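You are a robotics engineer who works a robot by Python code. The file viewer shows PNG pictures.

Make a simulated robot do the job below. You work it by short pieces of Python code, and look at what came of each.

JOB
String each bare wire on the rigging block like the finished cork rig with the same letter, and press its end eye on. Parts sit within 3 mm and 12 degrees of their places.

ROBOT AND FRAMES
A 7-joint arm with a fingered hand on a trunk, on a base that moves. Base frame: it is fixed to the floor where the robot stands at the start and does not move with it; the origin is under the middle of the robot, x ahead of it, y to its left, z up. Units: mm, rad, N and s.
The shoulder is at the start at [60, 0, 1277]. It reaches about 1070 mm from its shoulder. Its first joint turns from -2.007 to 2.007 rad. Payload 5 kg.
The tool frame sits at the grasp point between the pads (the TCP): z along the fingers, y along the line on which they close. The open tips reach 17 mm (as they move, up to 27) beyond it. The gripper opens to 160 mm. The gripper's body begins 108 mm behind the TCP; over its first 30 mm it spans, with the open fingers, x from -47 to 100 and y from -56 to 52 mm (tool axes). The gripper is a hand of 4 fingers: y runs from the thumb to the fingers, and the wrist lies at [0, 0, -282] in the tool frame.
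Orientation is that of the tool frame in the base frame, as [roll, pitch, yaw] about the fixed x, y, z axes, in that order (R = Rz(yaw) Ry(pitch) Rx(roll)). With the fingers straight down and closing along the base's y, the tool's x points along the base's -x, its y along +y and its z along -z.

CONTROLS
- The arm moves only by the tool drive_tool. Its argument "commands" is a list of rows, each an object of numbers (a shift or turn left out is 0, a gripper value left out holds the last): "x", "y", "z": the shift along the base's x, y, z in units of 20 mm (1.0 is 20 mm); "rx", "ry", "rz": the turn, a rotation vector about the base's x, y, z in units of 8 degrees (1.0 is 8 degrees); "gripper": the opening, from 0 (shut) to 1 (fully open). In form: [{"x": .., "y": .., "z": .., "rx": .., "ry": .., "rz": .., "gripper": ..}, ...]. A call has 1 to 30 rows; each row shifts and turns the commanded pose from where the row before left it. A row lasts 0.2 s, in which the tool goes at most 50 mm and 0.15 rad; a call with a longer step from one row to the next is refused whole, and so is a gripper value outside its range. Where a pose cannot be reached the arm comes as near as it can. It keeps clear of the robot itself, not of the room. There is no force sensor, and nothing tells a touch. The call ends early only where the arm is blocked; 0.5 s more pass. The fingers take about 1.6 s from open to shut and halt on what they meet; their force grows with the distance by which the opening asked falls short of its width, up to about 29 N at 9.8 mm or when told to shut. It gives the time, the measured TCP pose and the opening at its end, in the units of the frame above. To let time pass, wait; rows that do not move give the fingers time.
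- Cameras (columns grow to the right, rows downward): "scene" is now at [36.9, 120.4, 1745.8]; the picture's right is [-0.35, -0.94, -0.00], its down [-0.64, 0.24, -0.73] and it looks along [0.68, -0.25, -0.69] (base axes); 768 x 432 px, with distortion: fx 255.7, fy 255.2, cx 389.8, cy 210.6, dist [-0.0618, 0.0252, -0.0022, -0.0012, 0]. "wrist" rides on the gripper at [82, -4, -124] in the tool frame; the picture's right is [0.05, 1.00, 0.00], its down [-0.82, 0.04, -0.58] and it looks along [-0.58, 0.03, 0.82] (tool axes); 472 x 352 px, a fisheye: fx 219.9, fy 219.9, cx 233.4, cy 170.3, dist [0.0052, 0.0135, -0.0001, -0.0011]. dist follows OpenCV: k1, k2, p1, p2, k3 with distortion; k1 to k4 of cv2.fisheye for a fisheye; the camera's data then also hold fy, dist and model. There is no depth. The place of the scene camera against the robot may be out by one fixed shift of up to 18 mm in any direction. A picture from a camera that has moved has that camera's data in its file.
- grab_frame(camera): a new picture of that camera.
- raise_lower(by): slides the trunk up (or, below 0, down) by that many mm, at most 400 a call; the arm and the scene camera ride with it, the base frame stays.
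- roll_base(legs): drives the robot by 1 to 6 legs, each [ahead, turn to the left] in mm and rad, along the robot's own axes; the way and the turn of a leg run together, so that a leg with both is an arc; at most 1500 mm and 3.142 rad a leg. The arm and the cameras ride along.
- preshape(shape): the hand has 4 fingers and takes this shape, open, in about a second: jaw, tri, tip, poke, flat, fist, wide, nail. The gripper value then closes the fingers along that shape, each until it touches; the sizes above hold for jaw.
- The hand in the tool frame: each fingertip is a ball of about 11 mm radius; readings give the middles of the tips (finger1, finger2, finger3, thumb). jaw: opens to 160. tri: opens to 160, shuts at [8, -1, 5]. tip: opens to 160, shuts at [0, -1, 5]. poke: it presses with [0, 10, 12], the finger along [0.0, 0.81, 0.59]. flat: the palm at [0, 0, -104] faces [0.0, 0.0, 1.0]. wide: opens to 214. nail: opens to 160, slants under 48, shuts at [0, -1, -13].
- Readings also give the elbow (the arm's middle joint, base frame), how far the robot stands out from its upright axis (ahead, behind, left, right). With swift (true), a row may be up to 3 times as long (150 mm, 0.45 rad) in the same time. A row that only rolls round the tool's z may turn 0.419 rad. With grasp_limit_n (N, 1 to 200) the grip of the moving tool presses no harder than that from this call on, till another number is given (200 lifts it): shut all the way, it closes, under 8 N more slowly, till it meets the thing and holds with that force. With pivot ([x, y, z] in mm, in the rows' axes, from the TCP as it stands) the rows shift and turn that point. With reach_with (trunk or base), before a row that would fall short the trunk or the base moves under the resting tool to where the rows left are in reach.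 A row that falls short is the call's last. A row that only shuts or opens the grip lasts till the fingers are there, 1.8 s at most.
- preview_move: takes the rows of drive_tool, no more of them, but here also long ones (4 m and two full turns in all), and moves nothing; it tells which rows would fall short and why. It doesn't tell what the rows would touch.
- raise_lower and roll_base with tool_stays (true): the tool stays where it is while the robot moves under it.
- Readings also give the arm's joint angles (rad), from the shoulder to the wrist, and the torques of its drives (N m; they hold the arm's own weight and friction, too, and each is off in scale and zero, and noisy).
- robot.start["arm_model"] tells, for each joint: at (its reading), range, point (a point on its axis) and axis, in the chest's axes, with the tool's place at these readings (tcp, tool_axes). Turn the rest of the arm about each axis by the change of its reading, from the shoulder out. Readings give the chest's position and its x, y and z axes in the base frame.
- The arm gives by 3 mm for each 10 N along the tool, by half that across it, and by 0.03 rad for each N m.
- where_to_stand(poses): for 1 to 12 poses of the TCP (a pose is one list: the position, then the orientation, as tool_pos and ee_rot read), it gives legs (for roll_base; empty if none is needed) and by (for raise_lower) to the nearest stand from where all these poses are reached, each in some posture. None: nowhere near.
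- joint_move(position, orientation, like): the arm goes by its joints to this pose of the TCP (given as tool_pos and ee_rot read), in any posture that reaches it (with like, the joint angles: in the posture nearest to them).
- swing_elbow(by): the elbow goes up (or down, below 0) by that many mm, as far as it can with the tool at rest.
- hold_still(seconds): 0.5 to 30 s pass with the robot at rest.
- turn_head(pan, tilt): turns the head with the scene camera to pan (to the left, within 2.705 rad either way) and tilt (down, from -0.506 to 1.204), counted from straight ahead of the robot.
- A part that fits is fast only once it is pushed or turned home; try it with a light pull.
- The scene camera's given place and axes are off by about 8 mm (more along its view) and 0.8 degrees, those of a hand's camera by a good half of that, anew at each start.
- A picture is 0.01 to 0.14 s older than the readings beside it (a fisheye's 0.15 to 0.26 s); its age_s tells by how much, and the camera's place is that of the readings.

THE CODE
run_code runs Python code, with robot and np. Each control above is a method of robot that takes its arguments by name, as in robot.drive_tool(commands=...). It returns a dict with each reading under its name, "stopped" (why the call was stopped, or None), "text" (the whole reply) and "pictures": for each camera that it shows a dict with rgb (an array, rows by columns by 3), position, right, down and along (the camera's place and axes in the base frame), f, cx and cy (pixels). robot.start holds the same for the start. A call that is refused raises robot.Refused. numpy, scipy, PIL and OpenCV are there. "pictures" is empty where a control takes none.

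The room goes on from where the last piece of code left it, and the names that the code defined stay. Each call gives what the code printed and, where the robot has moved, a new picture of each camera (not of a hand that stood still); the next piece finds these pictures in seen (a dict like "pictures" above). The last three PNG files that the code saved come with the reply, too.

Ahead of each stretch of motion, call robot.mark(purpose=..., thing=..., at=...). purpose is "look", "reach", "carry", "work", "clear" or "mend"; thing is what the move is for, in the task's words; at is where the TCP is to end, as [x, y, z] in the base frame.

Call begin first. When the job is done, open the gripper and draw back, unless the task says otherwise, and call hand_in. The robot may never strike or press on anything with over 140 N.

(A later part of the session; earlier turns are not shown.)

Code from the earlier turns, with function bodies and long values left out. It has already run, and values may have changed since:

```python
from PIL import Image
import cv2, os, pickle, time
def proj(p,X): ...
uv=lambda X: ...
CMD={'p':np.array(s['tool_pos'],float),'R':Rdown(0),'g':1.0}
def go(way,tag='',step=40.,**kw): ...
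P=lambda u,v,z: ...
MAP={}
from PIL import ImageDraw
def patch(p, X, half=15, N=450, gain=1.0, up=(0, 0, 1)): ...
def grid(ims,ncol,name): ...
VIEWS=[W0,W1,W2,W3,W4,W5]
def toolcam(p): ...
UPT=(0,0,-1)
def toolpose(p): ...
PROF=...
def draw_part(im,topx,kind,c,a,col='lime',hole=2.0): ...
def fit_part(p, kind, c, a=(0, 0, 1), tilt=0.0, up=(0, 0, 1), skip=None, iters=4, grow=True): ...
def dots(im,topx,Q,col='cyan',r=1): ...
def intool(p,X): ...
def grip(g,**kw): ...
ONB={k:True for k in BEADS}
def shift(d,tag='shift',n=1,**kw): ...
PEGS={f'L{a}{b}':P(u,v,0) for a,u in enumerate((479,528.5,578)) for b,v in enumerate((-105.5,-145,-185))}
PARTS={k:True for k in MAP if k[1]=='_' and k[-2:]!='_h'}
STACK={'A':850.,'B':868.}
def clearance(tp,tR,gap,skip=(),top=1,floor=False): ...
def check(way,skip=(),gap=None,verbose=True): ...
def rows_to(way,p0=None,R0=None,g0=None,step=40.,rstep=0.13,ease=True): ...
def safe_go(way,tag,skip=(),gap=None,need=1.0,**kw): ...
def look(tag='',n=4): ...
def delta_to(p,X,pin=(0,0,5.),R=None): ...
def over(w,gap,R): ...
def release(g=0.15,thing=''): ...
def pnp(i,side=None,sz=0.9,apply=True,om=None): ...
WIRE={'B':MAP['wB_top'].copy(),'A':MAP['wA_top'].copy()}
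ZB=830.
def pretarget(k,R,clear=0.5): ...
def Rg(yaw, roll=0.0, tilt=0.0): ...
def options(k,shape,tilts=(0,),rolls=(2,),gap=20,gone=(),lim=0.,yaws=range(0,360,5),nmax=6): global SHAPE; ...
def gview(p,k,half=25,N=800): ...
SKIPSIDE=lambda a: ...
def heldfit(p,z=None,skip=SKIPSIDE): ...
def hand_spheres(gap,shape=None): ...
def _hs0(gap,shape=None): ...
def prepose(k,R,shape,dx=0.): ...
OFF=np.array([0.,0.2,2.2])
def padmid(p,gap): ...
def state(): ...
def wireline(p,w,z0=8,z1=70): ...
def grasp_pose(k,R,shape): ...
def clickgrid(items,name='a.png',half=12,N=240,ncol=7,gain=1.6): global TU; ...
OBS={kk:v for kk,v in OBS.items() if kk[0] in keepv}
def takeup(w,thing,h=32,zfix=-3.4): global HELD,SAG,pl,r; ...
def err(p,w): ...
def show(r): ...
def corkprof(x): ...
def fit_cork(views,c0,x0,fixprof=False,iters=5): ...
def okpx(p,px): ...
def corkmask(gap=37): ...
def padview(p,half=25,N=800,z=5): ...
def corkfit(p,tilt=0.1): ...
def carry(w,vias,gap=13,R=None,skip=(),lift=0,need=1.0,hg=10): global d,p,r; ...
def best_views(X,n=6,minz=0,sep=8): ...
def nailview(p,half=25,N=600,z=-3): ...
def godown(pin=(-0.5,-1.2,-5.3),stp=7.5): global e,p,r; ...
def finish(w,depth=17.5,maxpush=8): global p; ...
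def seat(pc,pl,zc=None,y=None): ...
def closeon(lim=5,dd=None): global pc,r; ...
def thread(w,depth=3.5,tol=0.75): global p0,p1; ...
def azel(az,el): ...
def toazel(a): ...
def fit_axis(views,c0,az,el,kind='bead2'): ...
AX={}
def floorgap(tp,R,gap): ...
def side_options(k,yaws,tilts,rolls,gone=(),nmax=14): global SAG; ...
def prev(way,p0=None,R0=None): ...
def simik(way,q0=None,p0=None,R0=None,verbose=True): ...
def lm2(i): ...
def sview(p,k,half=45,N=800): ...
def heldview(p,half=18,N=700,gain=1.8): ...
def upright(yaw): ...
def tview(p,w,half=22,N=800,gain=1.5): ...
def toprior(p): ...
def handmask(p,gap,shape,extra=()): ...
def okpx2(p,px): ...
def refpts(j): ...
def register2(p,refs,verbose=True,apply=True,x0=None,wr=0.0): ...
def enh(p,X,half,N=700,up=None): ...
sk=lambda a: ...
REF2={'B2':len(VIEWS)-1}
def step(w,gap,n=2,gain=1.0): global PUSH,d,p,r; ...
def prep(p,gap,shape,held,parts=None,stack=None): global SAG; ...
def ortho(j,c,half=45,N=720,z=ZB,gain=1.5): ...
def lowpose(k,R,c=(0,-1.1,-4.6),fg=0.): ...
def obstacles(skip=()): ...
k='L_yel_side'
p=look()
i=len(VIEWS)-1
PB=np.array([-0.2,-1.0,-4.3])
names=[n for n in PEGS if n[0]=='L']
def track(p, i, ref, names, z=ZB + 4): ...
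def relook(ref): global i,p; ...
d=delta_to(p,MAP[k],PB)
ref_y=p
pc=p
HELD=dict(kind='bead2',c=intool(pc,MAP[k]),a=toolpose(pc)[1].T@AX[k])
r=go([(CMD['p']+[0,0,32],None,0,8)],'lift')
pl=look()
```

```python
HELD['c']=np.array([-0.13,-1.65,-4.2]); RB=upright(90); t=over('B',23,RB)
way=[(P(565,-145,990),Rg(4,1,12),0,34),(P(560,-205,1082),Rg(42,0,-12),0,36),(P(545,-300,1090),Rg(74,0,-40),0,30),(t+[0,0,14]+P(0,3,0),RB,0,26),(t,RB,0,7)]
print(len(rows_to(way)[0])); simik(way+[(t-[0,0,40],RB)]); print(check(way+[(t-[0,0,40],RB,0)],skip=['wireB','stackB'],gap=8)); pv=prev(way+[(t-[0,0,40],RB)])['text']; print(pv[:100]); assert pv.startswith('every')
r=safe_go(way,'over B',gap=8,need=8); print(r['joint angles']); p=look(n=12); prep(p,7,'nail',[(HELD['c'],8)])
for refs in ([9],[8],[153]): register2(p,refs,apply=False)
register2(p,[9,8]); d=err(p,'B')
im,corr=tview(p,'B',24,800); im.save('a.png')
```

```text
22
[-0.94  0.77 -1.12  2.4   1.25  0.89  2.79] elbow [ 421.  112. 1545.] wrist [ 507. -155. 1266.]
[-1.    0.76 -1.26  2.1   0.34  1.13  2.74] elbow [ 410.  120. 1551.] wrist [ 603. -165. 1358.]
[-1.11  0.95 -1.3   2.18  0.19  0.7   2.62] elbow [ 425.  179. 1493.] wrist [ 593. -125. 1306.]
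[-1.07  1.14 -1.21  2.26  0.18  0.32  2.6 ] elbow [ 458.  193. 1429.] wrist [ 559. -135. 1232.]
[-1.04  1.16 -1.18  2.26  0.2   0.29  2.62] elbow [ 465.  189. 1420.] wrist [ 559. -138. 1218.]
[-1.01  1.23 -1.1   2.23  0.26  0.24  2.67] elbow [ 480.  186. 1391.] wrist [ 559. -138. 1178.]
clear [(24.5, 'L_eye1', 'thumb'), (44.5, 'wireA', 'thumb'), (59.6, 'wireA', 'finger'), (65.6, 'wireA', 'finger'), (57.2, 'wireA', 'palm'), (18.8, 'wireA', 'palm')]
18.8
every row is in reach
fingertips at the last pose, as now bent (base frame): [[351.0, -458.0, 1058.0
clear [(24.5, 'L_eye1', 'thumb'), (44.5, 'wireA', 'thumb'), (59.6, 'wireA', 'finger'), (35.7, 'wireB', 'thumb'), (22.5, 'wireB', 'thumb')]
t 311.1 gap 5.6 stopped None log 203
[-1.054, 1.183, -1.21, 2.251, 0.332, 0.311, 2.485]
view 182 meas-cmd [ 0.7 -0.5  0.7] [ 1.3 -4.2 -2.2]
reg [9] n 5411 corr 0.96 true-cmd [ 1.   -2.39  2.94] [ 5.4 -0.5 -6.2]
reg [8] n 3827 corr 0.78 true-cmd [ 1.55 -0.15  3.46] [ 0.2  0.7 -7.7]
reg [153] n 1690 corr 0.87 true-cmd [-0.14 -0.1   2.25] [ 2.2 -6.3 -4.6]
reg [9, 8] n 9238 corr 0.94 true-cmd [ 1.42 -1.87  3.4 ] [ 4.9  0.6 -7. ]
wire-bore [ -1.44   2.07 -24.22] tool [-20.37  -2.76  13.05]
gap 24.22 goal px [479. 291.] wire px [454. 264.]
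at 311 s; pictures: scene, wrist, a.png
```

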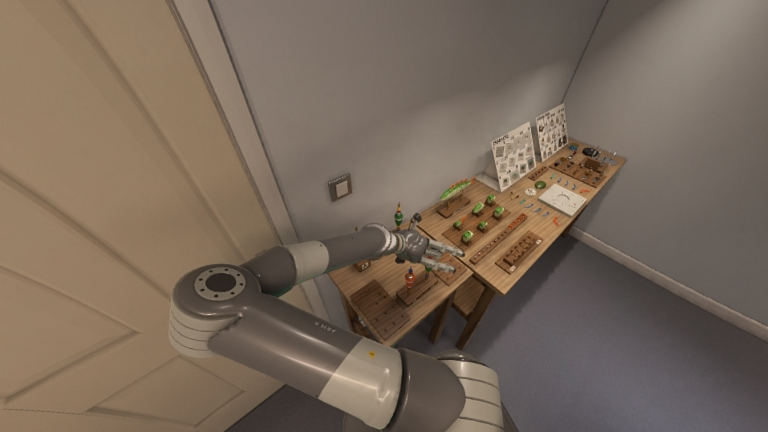

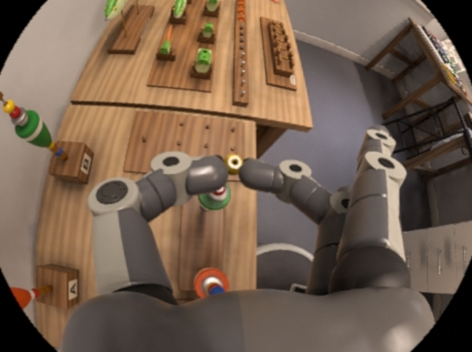

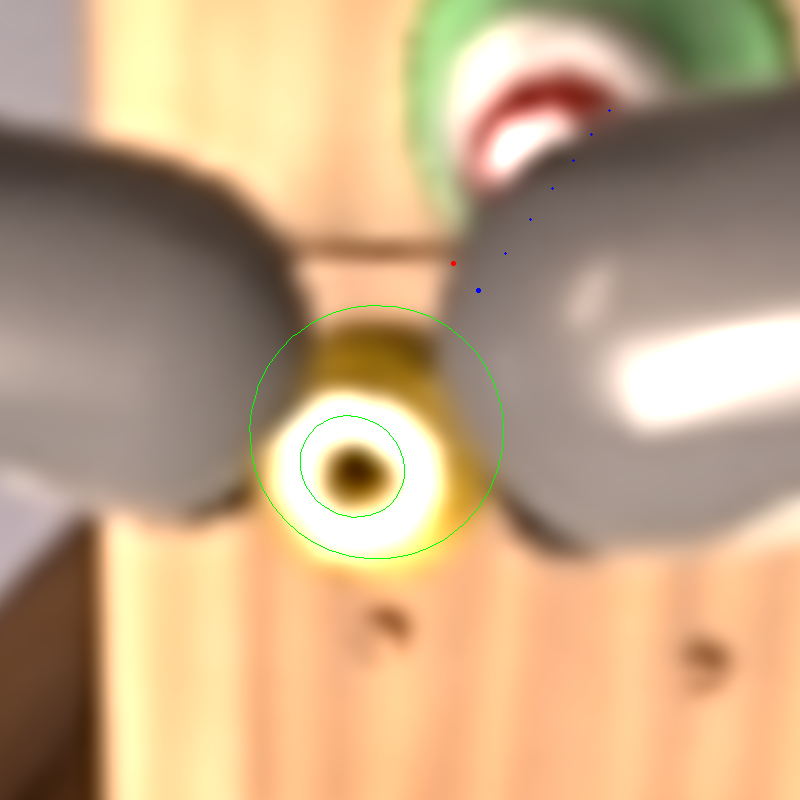

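```python
HELD['c']=np.array([0.25,-1.7,-3.1])
prep(VIEWS[164],12,'nail',[((0,0,-3),12)],{**PARTS,'R_red_f':True,'L_yel_side':True},{'A':1008,'B':979})
prep(VIEWS[173],8,'nail',[((0,0,-3),9)],{**PARTS,'L_yel_side':True},{'A':1008,'B':984})
ims=[]
for refs in ([9],[164],[173],[153],[9,164,173,153,19]):
    c=register2(p,refs,apply=False); print('   wire in tool',intool(c,WIRE['B']).round(2),'B2',intool(c,WIRE['B2']).round(2))
    Xc=np.r_[WIRE['B'][:2],975]; im,topx,touv=patch(toolcam(p),intool(p,Xc),28,520,1.0,up=UPT); aa=toolpose(c)[1].T@[0,0,1.]
    draw_part(im,topx,'cork',intool(c,np.r_[WIRE['B'][:2],936]),aa,col='blue'); draw_part(im,topx,'bead2',intool(c,np.r_[WIRE['B'][:2],990]),aa,col='cyan'); draw_part(im,topx,'disc',intool(c,np.r_[WIRE['B'][:2],981.5]),aa,col='yellow'); dots(im,topx,[intool(c,WIRE['B'])],'red',2); ims.append(im)
grid(ims,3,'a.png')
```

```text
reg [9] n 5369 corr 0.96 true-cmd [ 1.   -2.4   2.94] [ 5.5 -0.5 -6.2]
   wire in tool [-25.19  -5.72  11.59] B2 [-24.55  -5.95  12.36]
reg [164] n 6356 corr 0.95 true-cmd [ 0.69 -2.39  2.71] [ 5.3 -1.9 -6.2]
   wire in tool [-24.99  -5.95  11.39] B2 [-24.36  -6.17  12.16]
reg [173] n 6707 corr 0.96 true-cmd [ 0.81 -2.67  3.01] [ 6.3 -1.2 -6.1]
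   wire in tool [-25.38  -5.86  11.4 ] B2 [-24.75  -6.08  12.17]
reg [153] n 1654 corr 0.87 true-cmd [-0.1   0.33  2.5 ] [-3.3 -5.3 -5.6]
   wire in tool [-23.25  -7.03  12.99] B2 [-22.63  -7.25  13.76]
reg [9, 164, 173, 153, 19] n 25065 corr 0.95 true-cmd [ 0.88 -2.48  3.05] [ 6.1 -1.1 -6.2]
   wire in tool [-25.3   -5.83  11.58] B2 [-24.67  -6.05  12.35]
at 311 s; pictures: a.png
```

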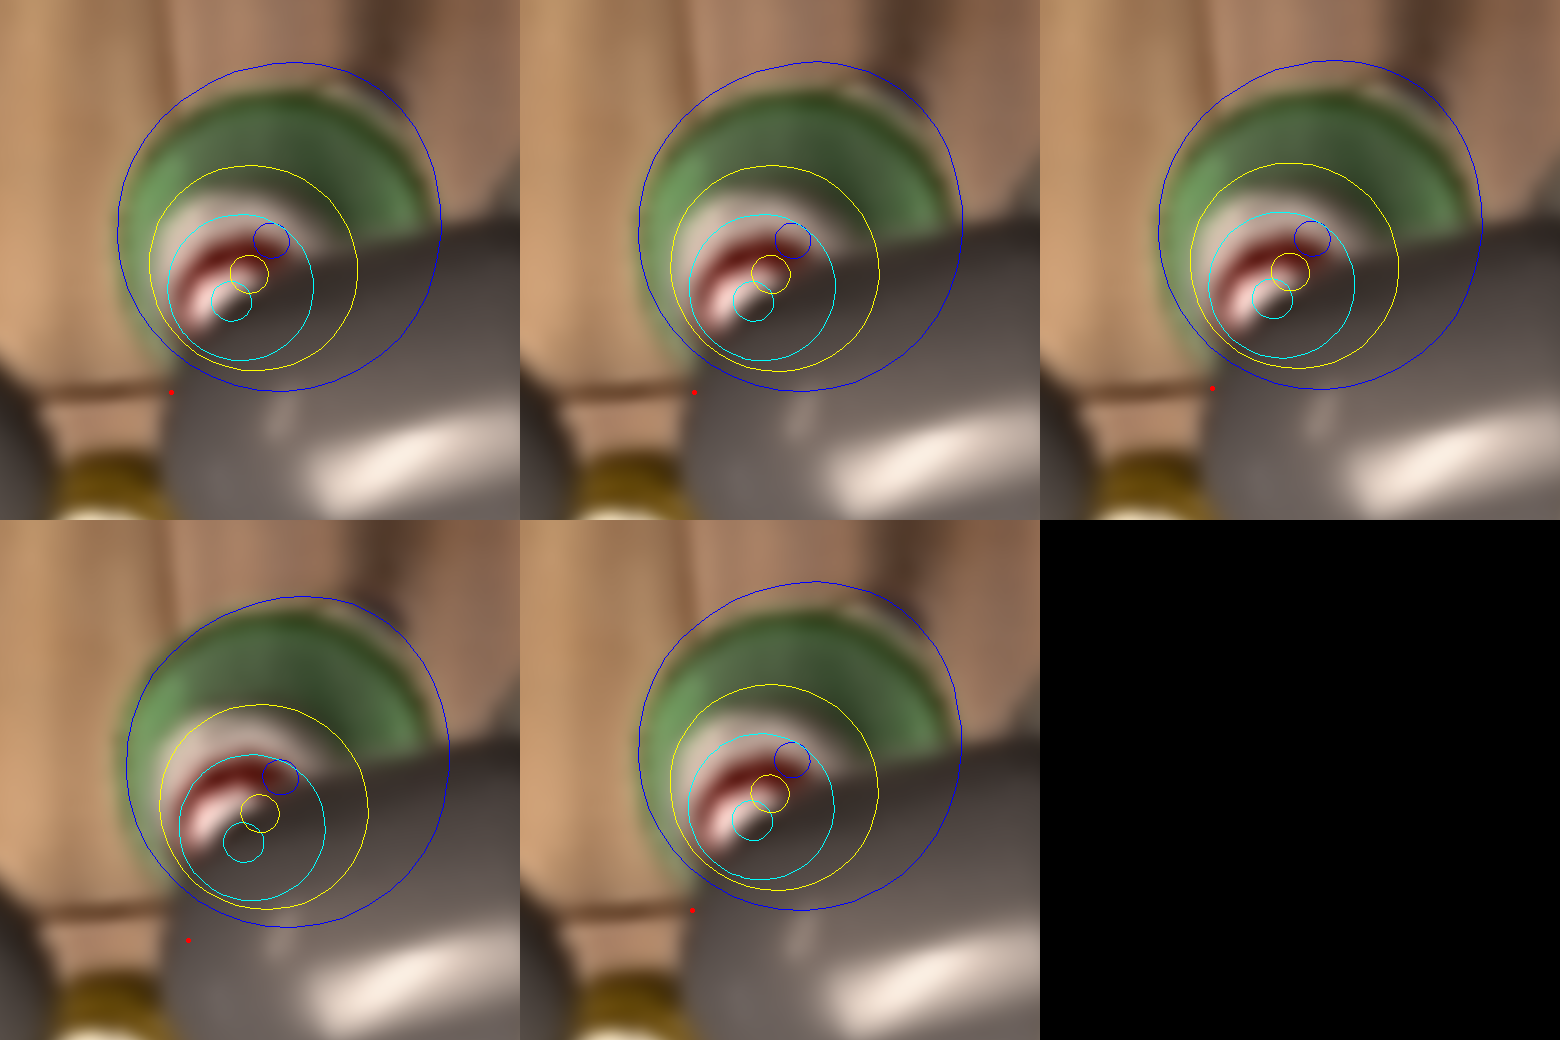

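```python
print({k:(np.array(v).tolist()) for k,v in PROF.items()})
```

```text
{'brass': [[-7.5, 5.0], [-6.8, 5.8], [-4.5, 6.35], [0.0, 6.5], [4.5, 6.35], [6.8, 5.8], [7.5, 5.0]], 'bead': [[-5.9, 3.8327535793473597], [-5.057142857142858, 4.8913501328824305], [-4.214285714285714, 5.633808296203141], [-3.371428571428572, 6.17523031050301], [-2.528571428571429, 6.5655408406781115], [-1.685714285714286, 6.830693035625212], [-0.8428571428571434, 6.984954676784574], [0.0, 7.035623639735144], [0.8428571428571425, 6.984954676784574], [1.685714285714285, 6.830693035625212], [2.5285714285714285, 6.5655408406781115], [3.371428571428572, 6.17523031050301], [4.2142857142857135, 5.633808296203142], [5.057142857142857, 4.891350132882432], [5.9, 3.8327535793473597]], 'tip11': [[-11.0, 0.1], [-10.45, 3.434748899119121], [-9.9, 4.794788837894741], [-9.35, 5.794609564069006], [-8.8, 6.599999999999999], [-8.25, 7.275816105427624], [-7.699999999999999, 7.855571271397135], [-7.1499999999999995, 8.359276284463865], [-6.6, 8.8], [-6.05, 9.186811198669536], [-5.5, 9.526279441628825], [-4.949999999999999, 9.823314104720463], [-4.3999999999999995, 10.081666528902849], [-3.8499999999999996, 10.304246697357357], [-3.299999999999999, 10.493331215586403], [-2.75, 10.650704202070397], [-2.1999999999999993, 10.777754868245983], [-1.6499999999999986, 10.875545963306854], [-1.0999999999999996, 10.94486180817282], [-0.5499999999999989, 10.986241395490998], [0.0, 11.0], [0.5500000000000007, 10.986241395490998], [1.1000000000000014, 10.944861808172819], [1.6500000000000004, 10.875545963306854], [2.200000000000001, 10.777754868245983], [2.7500000000000018, 10.650704202070395], [3.3000000000000007, 10.493331215586402], [3.8500000000000014, 10.304246697357357], [4.400000000000002, 10.081666528902847], [4.950000000000001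, 9.823314104720463], [5.5, 9.526279441628825], [6.050000000000001, 9.186811198669536], [6.600000000000001, 8.799999999999999], [7.150000000000002, 8.359276284463864], [7.700000000000003, 7.855571271397133], [8.25, 7.275816105427624], [8.8, 6.599999999999999], [9.350000000000001, 5.794609564069004], [9.900000000000002, 4.794788837894736], [10.450000000000003, 3.4347488991191106], [11.0, 0.1]], 'tip13': [[-13.0, 0.1], [-12.35, 4.059248698958961], [-11.7, 5.666568626602877], [-11.05, 6.848174939354279], [-10.4, 7.799999999999999], [-9.75, 8.59869176095992], [-9.1, 9.283856957105705], [-8.45, 9.879144699820932], [-7.8, 10.4], [-7.1499999999999995, 10.857140507518542], [-6.5, 11.258330249197702], [-5.85, 11.609371214669638], [-5.199999999999999, 11.914696806885184], [-4.549999999999999, 12.177746096876877], [-3.9000000000000004, 12.401209618420292], [-3.25, 12.587195875174105], [-2.5999999999999996, 12.737346662472527], [-1.9499999999999993, 12.852917956635372], [-1.299999999999999, 12.93483668238606], [-0.6500000000000004, 12.983739831034816], [0.0, 13.0], [0.6500000000000004, 12.983739831034816], [1.3000000000000007, 12.93483668238606], [1.950000000000001, 12.852917956635372], [2.6000000000000014, 12.737346662472525], [3.25, 12.587195875174105], [3.900000000000002, 12.401209618420292], [4.550000000000001, 12.177746096876875], [5.199999999999999, 11.914696806885184], [5.850000000000001, 11.609371214669638], [6.5, 11.258330249197702], [7.150000000000002, 10.857140507518542], [7.800000000000001, 10.4], [8.45, 9.879144699820932], [9.100000000000001, 9.283856957105703], [9.75, 8.59869176095992], [10.400000000000002, 7.799999999999997], [11.05, 6.848174939354279], [11.7, 5.666568626602877], [12.350000000000001, 4.059248698958954], [13.0, 0.1]], 'cork': [[-31.000133838977707, 5.000123712113449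], [-28.520123131859492, 7.000137915644747], [-23.560101717623056, 9.600224092068595], [-15.500066919488853, 12.600080305367717], [-3.100013383897771, 15.300127480527637], [9.300040151693313, 17.199804038747526], [19.84008565694573, 18.20005448606899], [26.660115101520834, 18.300240260649872], [29.760128485418594, 17.700030881150745], [31.000133838977707, 16.000150696840695]], 'disc': [[-2.5, 3.0], [-2.1, 8.0], [-1.5, 10.6], [0.0, 11.0], [1.5, 10.6], [2.1, 8.0], [2.5, 3.0]], 'bead2': [[-6.0, 4.245291509425471], [-5.142857142857143, 5.251049457790629], [-4.285714285714286, 5.97119360439975], [-3.428571428571429, 6.501338166807174], [-2.5714285714285716, 6.885510518621027], [-1.7142857142857144, 7.147287911494535], [-0.8571428571428577, 7.299849732867723], [0.0, 7.35], [0.8571428571428568, 7.299849732867724], [1.7142857142857135, 7.147287911494535], [2.571428571428571, 6.885510518621028], [3.428571428571429, 6.501338166807174], [4.285714285714285, 5.971193604399751], [5.142857142857142, 5.2510494577906295], [6.0, 4.245291509425471]]}
at 311 s; pictures: none, as the robot has not moved
```

```python
im,corr=tview(p,'B',half=30,N=900); im.save('a.png')
Image.fromarray(np.clip(p['img']*1.2,0,255).astype(np.uint8)).resize((944,704),Image.BICUBIC).save('b.png')
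d=err(p,'B')
```

```text
gap 23.86 goal px [520. 351.] wire px [498. 313.]
wire-bore [ -1.22   3.15 -23.86] tool [-20.75  -2.71  11.95]
at 311 s; pictures: a.png, b.png
```

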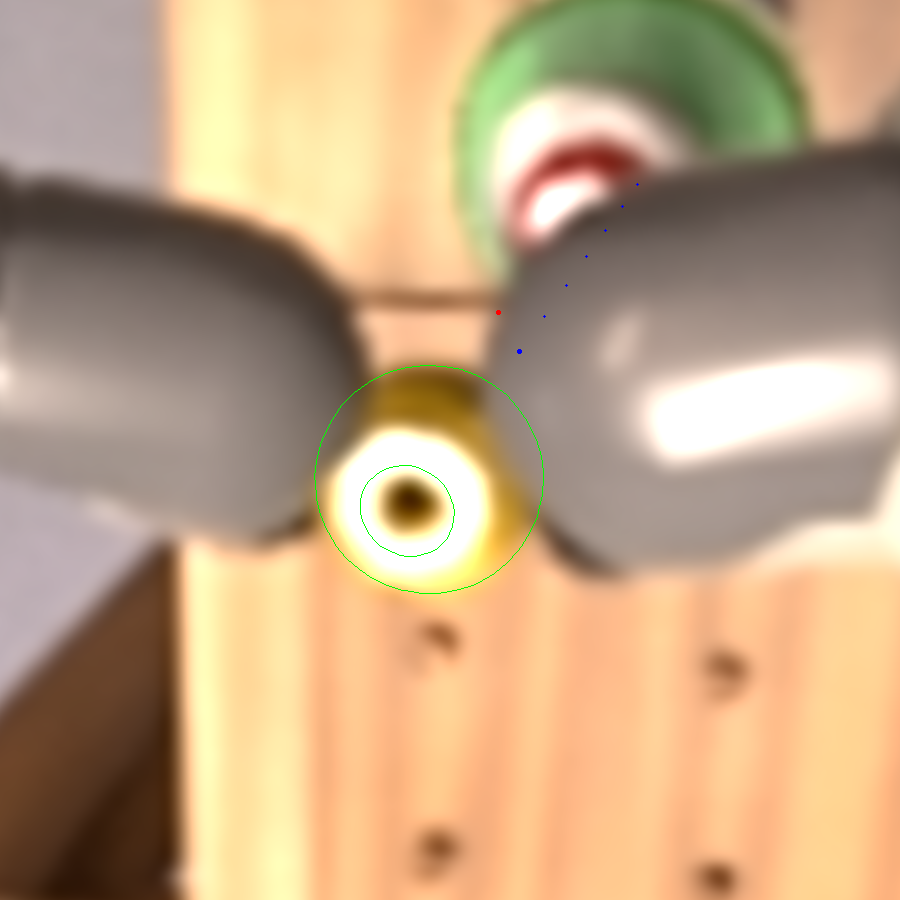

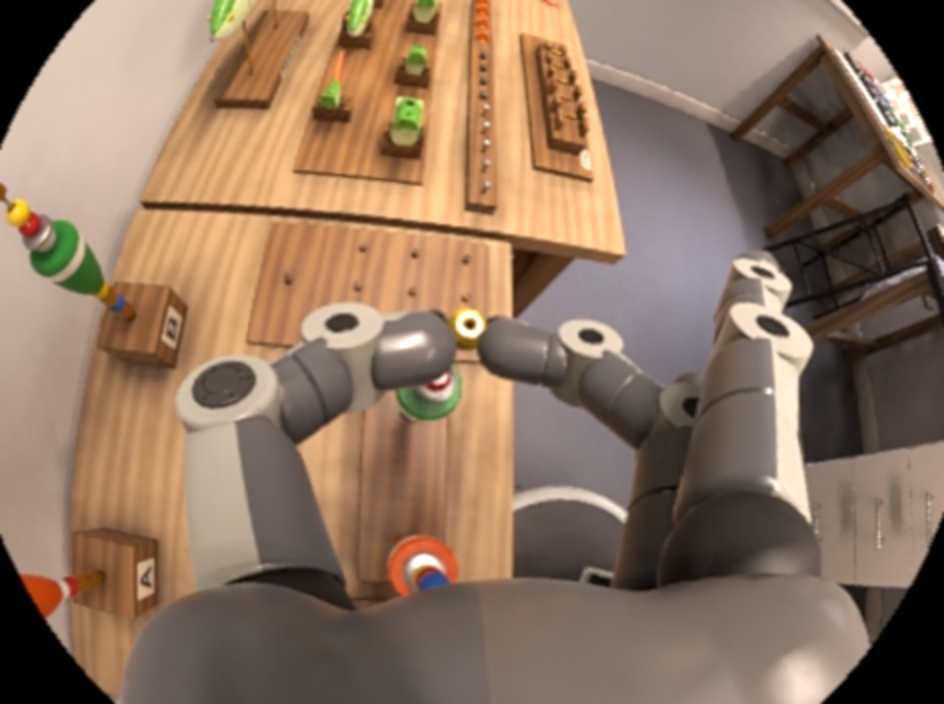

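```python
yv=CMD['R'][:,1].copy(); yv[2]=0; yv/=np.linalg.norm(yv)
dd=-5.5*yv
robot.mark(purpose='carry',thing='yellow bead on wire B',at=list(CMD['p']+dd))
r=shift(dd,n=2)
p=look(n=12); prep(p,7,'nail',[(HELD['c'],8)])
for refs in ([9],[164],[173],[153]):
    c=register2(p,refs,apply=False); print(refs,intool(c,WIRE['B']).round(2))
register2(p,[9,164,173])
im,corr=tview(p,'B',half=22,N=800); im.save('a.png')
tp,tR=toolpose(p)
a,b=enh(p,intool(p,WIRE['B']),8,500); grid([a,b],2,'b.png')
```

```text
t 312.0 gap 5.6 stopped None log 204
view 183 meas-cmd [-0.2 -0.5  1. ] [ 2.2 -2.6 -2.4]
reg [9] n 5321 corr 0.95 true-cmd [ 0.32 -2.7   3.71] [ 7.3 -0.9 -6.8]
[9] [-26.72  -1.06  12.33]
reg [164] n 6290 corr 0.95 true-cmd [ 0.46 -2.15  3.53] [ 5.7 -0.3 -6.4]
[164] [-26.27  -0.99  12.63]
reg [173] n 6621 corr 0.97 true-cmd [ 0.78 -2.19  3.9 ] [ 6.3  0.9 -6.9]
[173] [-26.59  -0.78  12.92]
reg [153] n 1583 corr 0.84 true-cmd [-0.29  0.08  3.36] [ 0.8 -4.3 -5.1]
[153] [-24.8   -1.96  13.94]
reg [9, 164, 173] n 18232 corr 0.96 true-cmd [ 0.57 -2.26  3.75] [ 6.2  0.  -6.8]
gap 24.2 goal px [486. 279.] wire px [386. 218.]
at 312 s; pictures: scene, wrist, a.png, b.png
```

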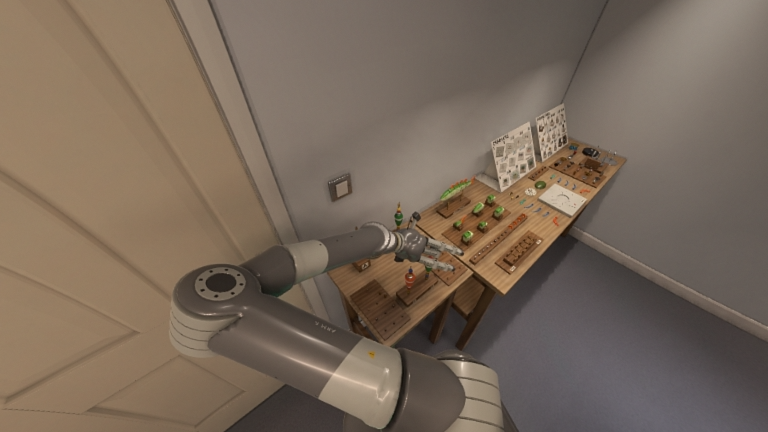

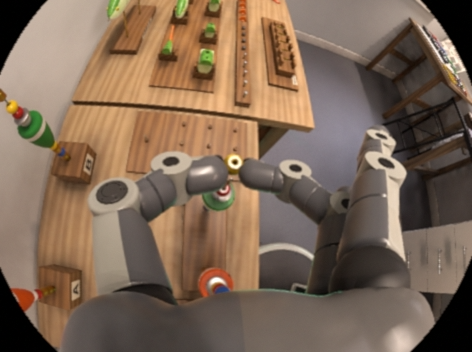

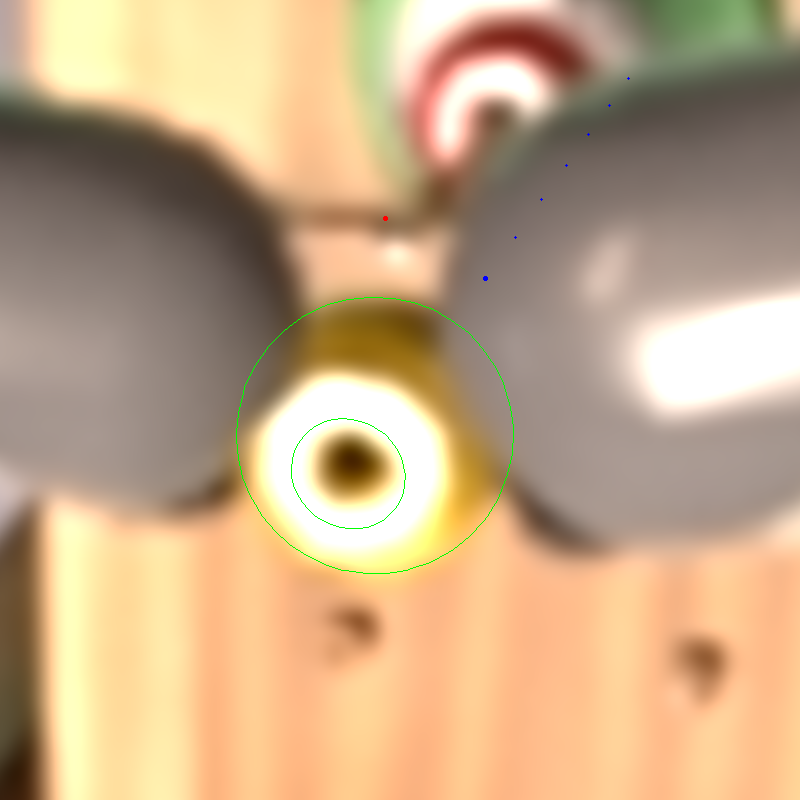

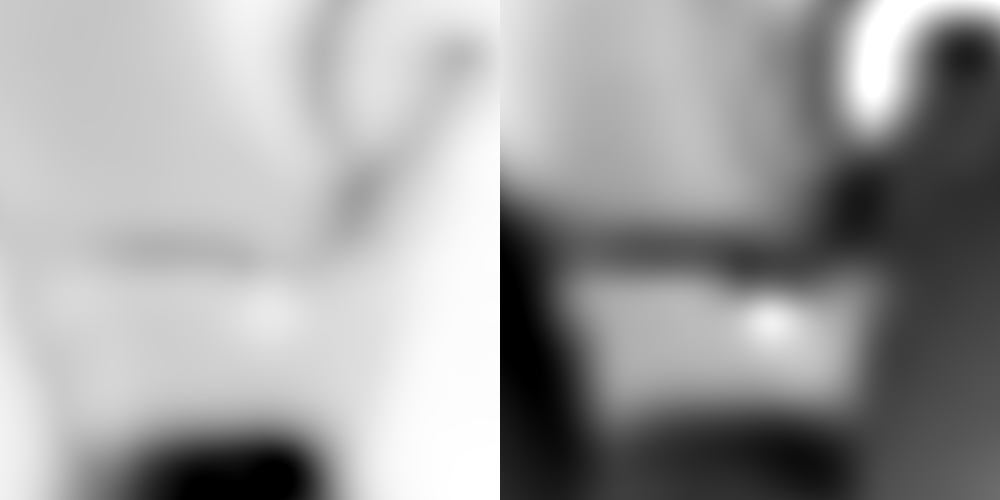

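```python
WIRE['B4']=corr(401,246); REF2['B4']=len(VIEWS)-1
d=err(p,'B4')
robot.mark(purpose='carry',thing='yellow bead on wire B',at=list(CMD['p']+d+[0,0,-16]))
p=step('B4',4,n=3,gain=.95)
im,corr=tview(p,'B4'); im.save('a.png')
```

```text
seen tip - model tip [ 0.68 -1.89  0.  ]
wire-bore [ -5.1    2.63 -24.2 ] tool [-20.82   0.89  13.58]
t 313.0 gap 5.6 stopped None log 205
view 184 meas-cmd [ 0.2 -1.2  0.7] [ 0.9 -3.1 -3. ]
reg [183] n 7779 corr 0.99 true-cmd [ 1.16 -2.47  3.73] [ 5.2  1.  -7.5]
wire-bore [-0.84  0.35 -3.98] tool [-3.37  0.12  2.3 ]
push change 0.0 N
gap 3.98 goal px [416. 377.] wire px [400. 373.]
at 313 s; pictures: scene, wrist, a.png
```

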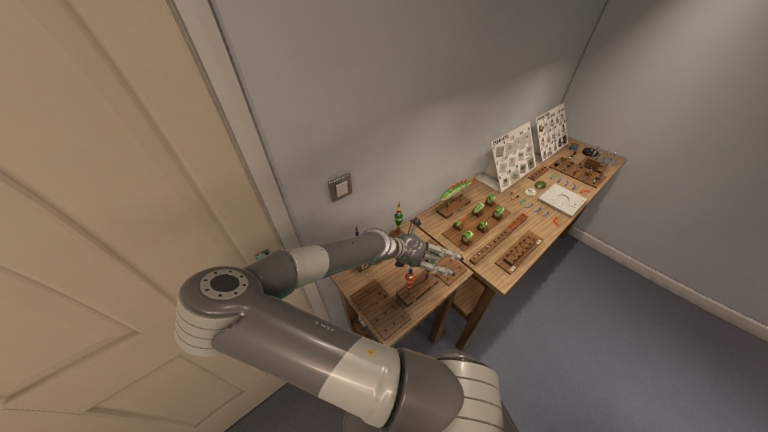

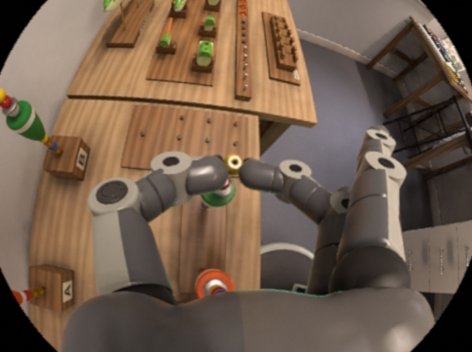

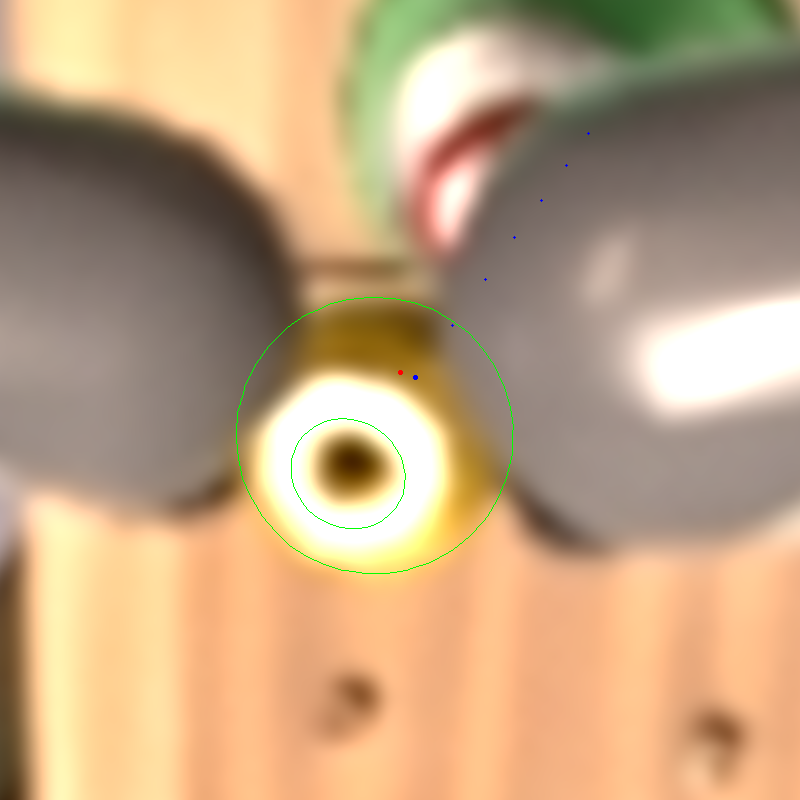

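```python
p=step('B4',1.0,n=1,gain=.7)
if np.hypot(d[0],d[1])<0.8:
    p=step('B4',-4.5,n=3,gain=.5)
im,corr=tview(p,'B4'); im.save('a.png')
```

```text
t 313.5 gap 5.6 stopped None log 206
view 185 meas-cmd [ 1.  -1.4  2.2] [ 2.5 -3.2 -2.8]
reg [183] n 7758 corr 0.99 true-cmd [ 1.64 -2.86  4.78] [ 5.   0.4 -6.9]
wire-bore [-0.73  0.49 -2.05] tool [-1.94  0.42  1.02]
push change -0.2 N
gap 2.05 goal px [408. 388.] wire px [394. 381.]
at 314 s; pictures: scene, wrist, a.png
```

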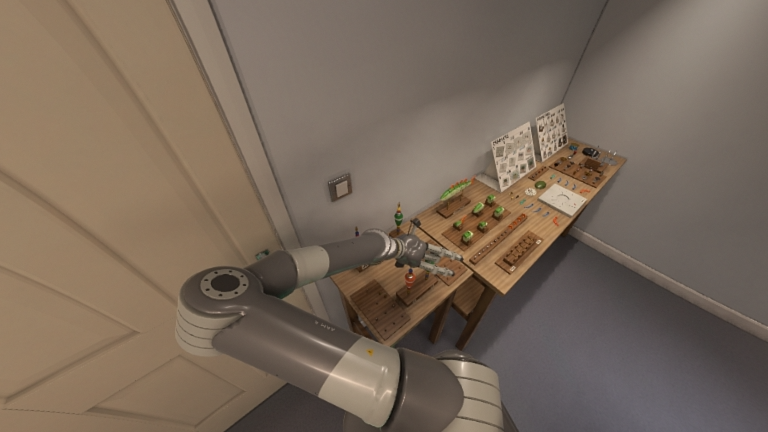

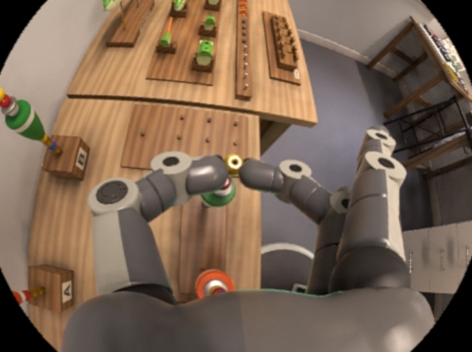

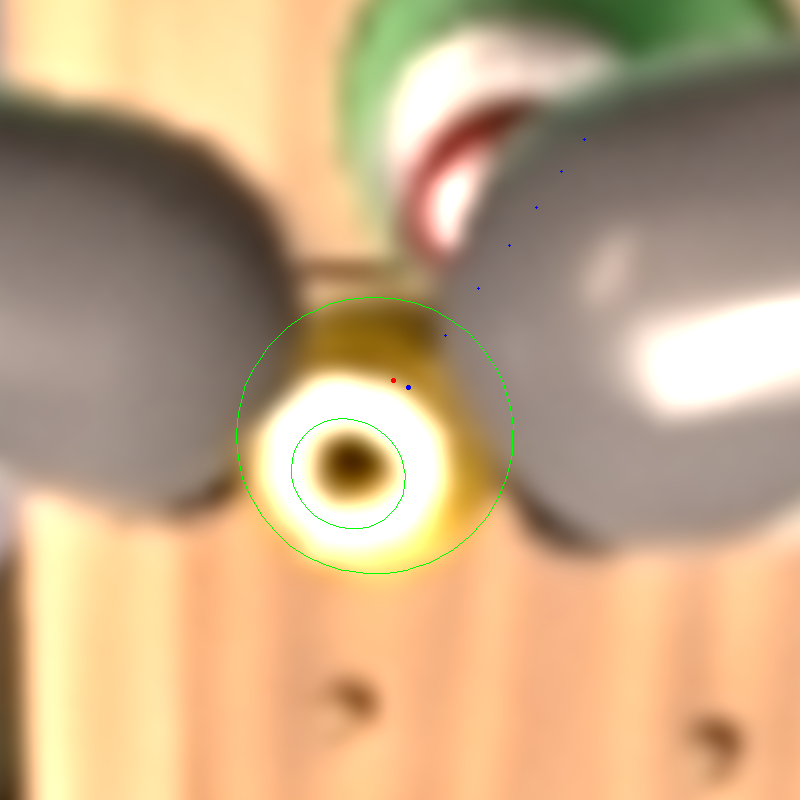

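```python
p=step('B4',-4.5,n=3,gain=.9)
im,corr=tview(p,'B4'); im.save('a.png')
```

```text
t 314.4 gap 5.7 stopped None log 207
view 186 meas-cmd [ 1.2 -0.2  1.9] [ 1.9 -3.2 -3.2]
reg [183] n 7709 corr 0.99 true-cmd [ 1.96 -2.68  5.48] [ 4.3 -0.5 -6.8]
wire-bore [-0.4  -0.12  3.8 ] tool [ 3.05  1.07 -2.04]
push change -0.4 N
gap -3.8 goal px [384. 422.] wire px [378. 424.]
at 314 s; pictures: scene, wrist, a.png
```

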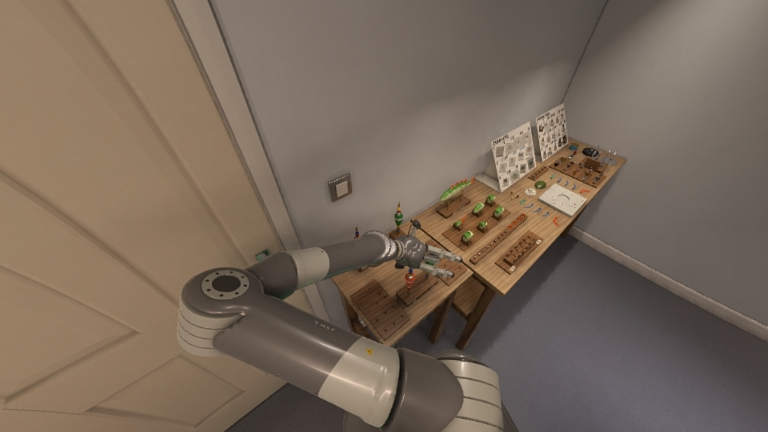

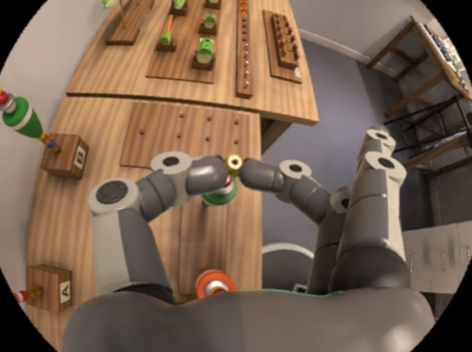

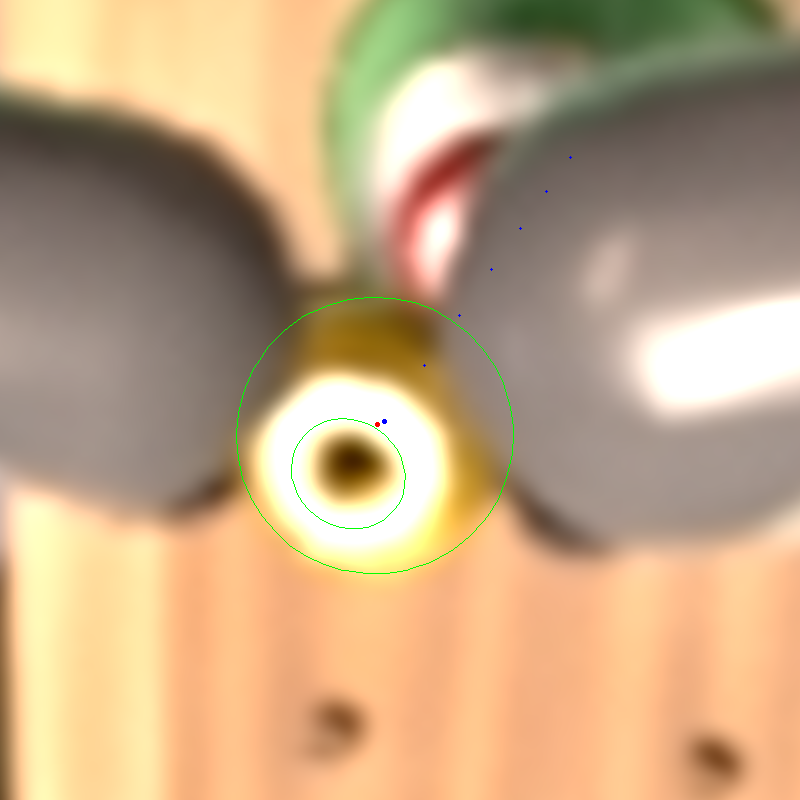

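```python
print(clearance(CMD['p']+OFF+[0,0,-13],CMD['R'],7,skip=['wireB'],top=5))
p=step('B4',-17,n=3,gain=.5)
im,corr=tview(p,'B4'); im.save('a.png')
```

```text
[(13.7, 'stackB', 'thumb'), (16.9, 'wireA', 'palm'), (28.8, 'corkB', 'thumb'), (37.0, 'stackA', 'palm'), (44.5, 'corkB', 'thumb')]
t 315.3 gap 6.1 stopped None log 208
view 187 meas-cmd [ 0.6 -1.1  1.1] [ 2.1 -3.5 -1.6]
reg [183] n 7623 corr 0.99 true-cmd [ 1.22 -2.94  4.97] [ 4.3  0.5 -6.5]
wire-bore [ 0.54  0.19 17.51] tool [ 13.68   2.78 -10.59]
push change -0.5 N
gap -17.51 goal px [321. 511.] wire px [331. 507.]
at 315 s; pictures: scene, wrist, a.png
```

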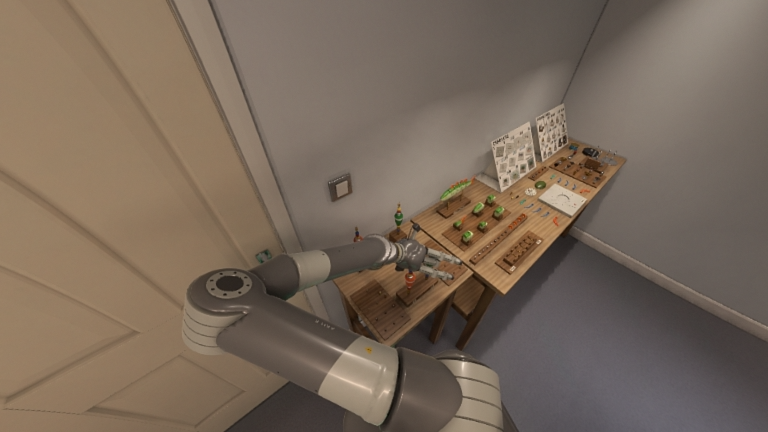

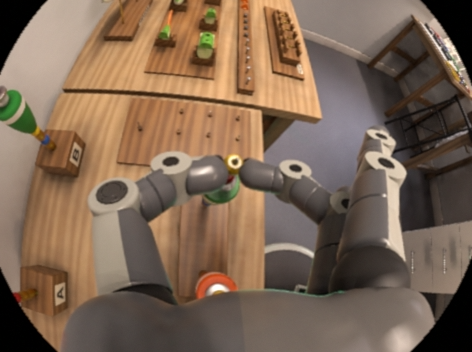

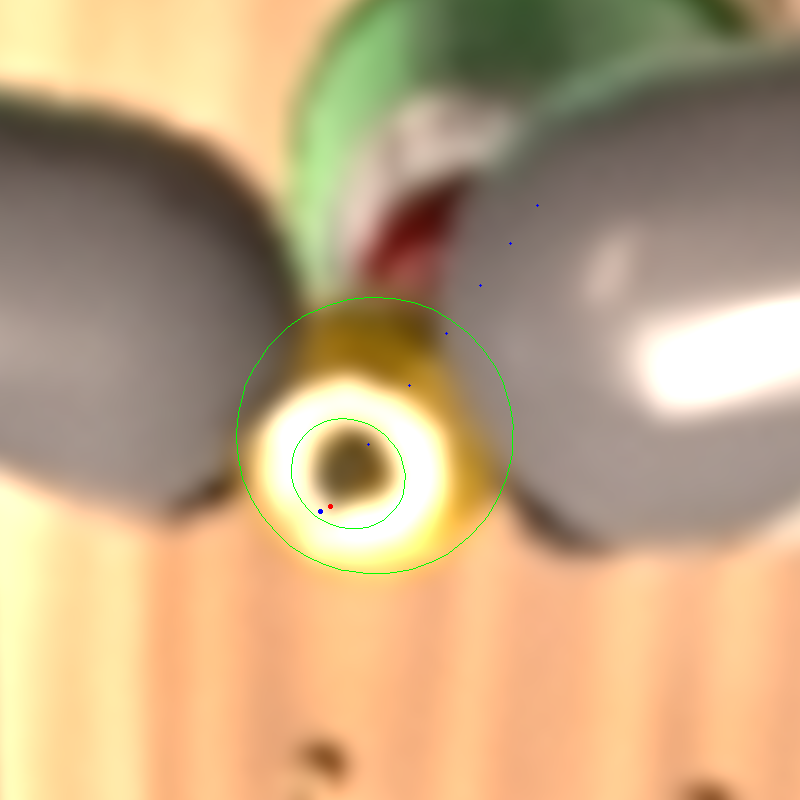

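```python
r=release(0.135,'yellow bead on wire B'); STACK['B']=1008
p=look(n=8)
im,corr=tview(p,'B4',half=28); im.save('a.png')
```

```text
t 316.7 gap 21.0 stopped None [-0.7, 20.3, -11.3] [-1.0, -23.5, -14.3]
view 188 meas-cmd [-0.3 -1.3  0.9] [ 2.5 -3.3 -1.8]
gap -20.39 goal px [328. 504.] wire px [363. 535.]
at 317 s; pictures: scene, wrist, a.png
```

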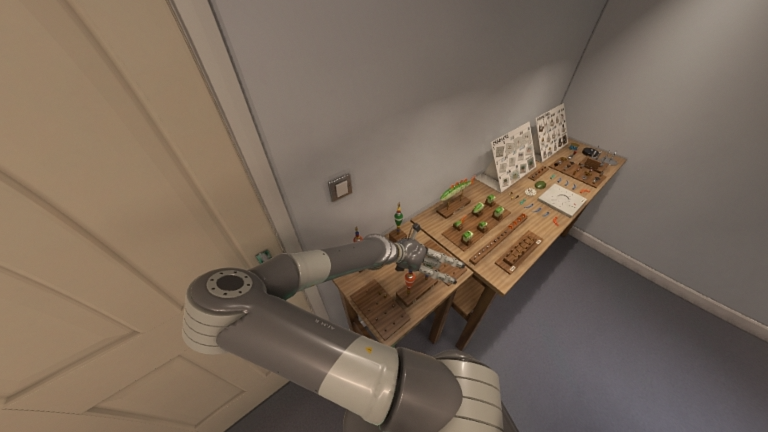

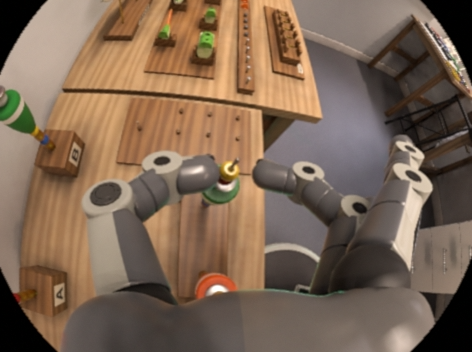

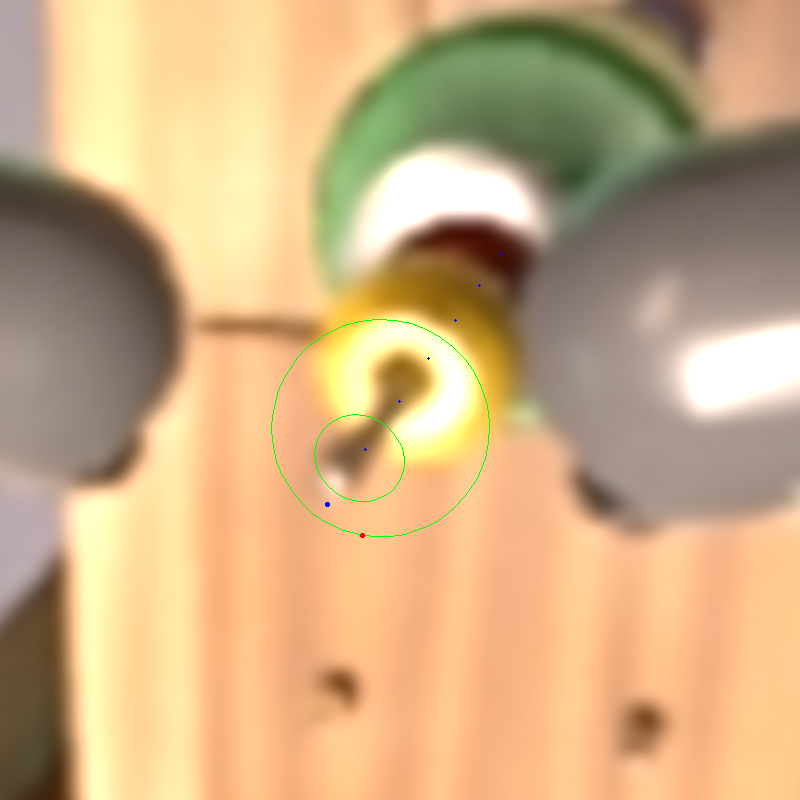

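```python
for k_ in ('L_eye1','L_eye2'):
    print(k_,uv(MAP[k_]).round(1),best_views(MAP[k_]+[0,0,5],n=10))
print([ (n,uv(v).round(1).tolist()) for n,v in PEGS.items() if n[0]=='L'] if isinstance(PEGS,dict) else PEGS)
```

```text
L_eye1 [ 578.3 -185.   844.5] [(128, 126, 62), (162, 139, 52), (83, 151, 60), (63, 153, 47), (94, 174, 80), (171, 329, 22), (18, 370, 21), (106, 384, 64), (159, 390, 52)]
L_eye2 [ 603.9 -179.   836.5] [(128, 143, 56), (162, 162, 47), (83, 171, 54), (63, 176, 43), (94, 182, 79), (171, 341, 23), (18, 374, 22), (159, 405, 52)]
[('L00', [477.0, -107.6, 0.0]), ('L01', [478.0, -147.6, 0.0]), ('L02', [478.9, -187.6, 0.0]), ('L10', [527.0, -106.5, 0.0]), ('L11', [528.0, -146.5, 0.0]), ('L12', [528.9, -186.4, 0.0]), ('L20', [577.0, -105.3, 0.0]), ('L21', [577.9, -145.3, 0.0]), ('L22', [578.9, -185.3, 0.0])]
at 317 s; pictures: none, as the robot has not moved
```

```python
ims=[]
for j in (128,127,162,160,150,83):
    im,topx,touv=patch(VIEWS[j],(MAP['L_eye1']+MAP['L_eye2'])/2+[0,0,6],32,480,1.4)
    dots(im,topx,[MAP['L_eye1'],MAP['L_eye2']],'red',2)
    ImageDraw.Draw(im).text((5,5),str(j)+' '+str(uv(VIEWS[j]['position']).round(0)),fill='blue'); ims.append(im)
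grid(ims,3,'a.png')
ims=[]
for j in (149,161,63,94,171,18):
    im,topx,touv=patch(VIEWS[j],(MAP['L_eye1']+MAP['L_eye2'])/2+[0,0,6],32,480,1.4)
    dots(im,topx,[MAP['L_eye1'],MAP['L_eye2']],'red',2)
    ImageDraw.Draw(im).text((5,5),str(j)+' '+str(uv(VIEWS[j]['position']).round(0)),fill='blue'); ims.append(im)
grid(ims,3,'b.png')
```

```text
at 317 s; pictures: a.png, b.png
```

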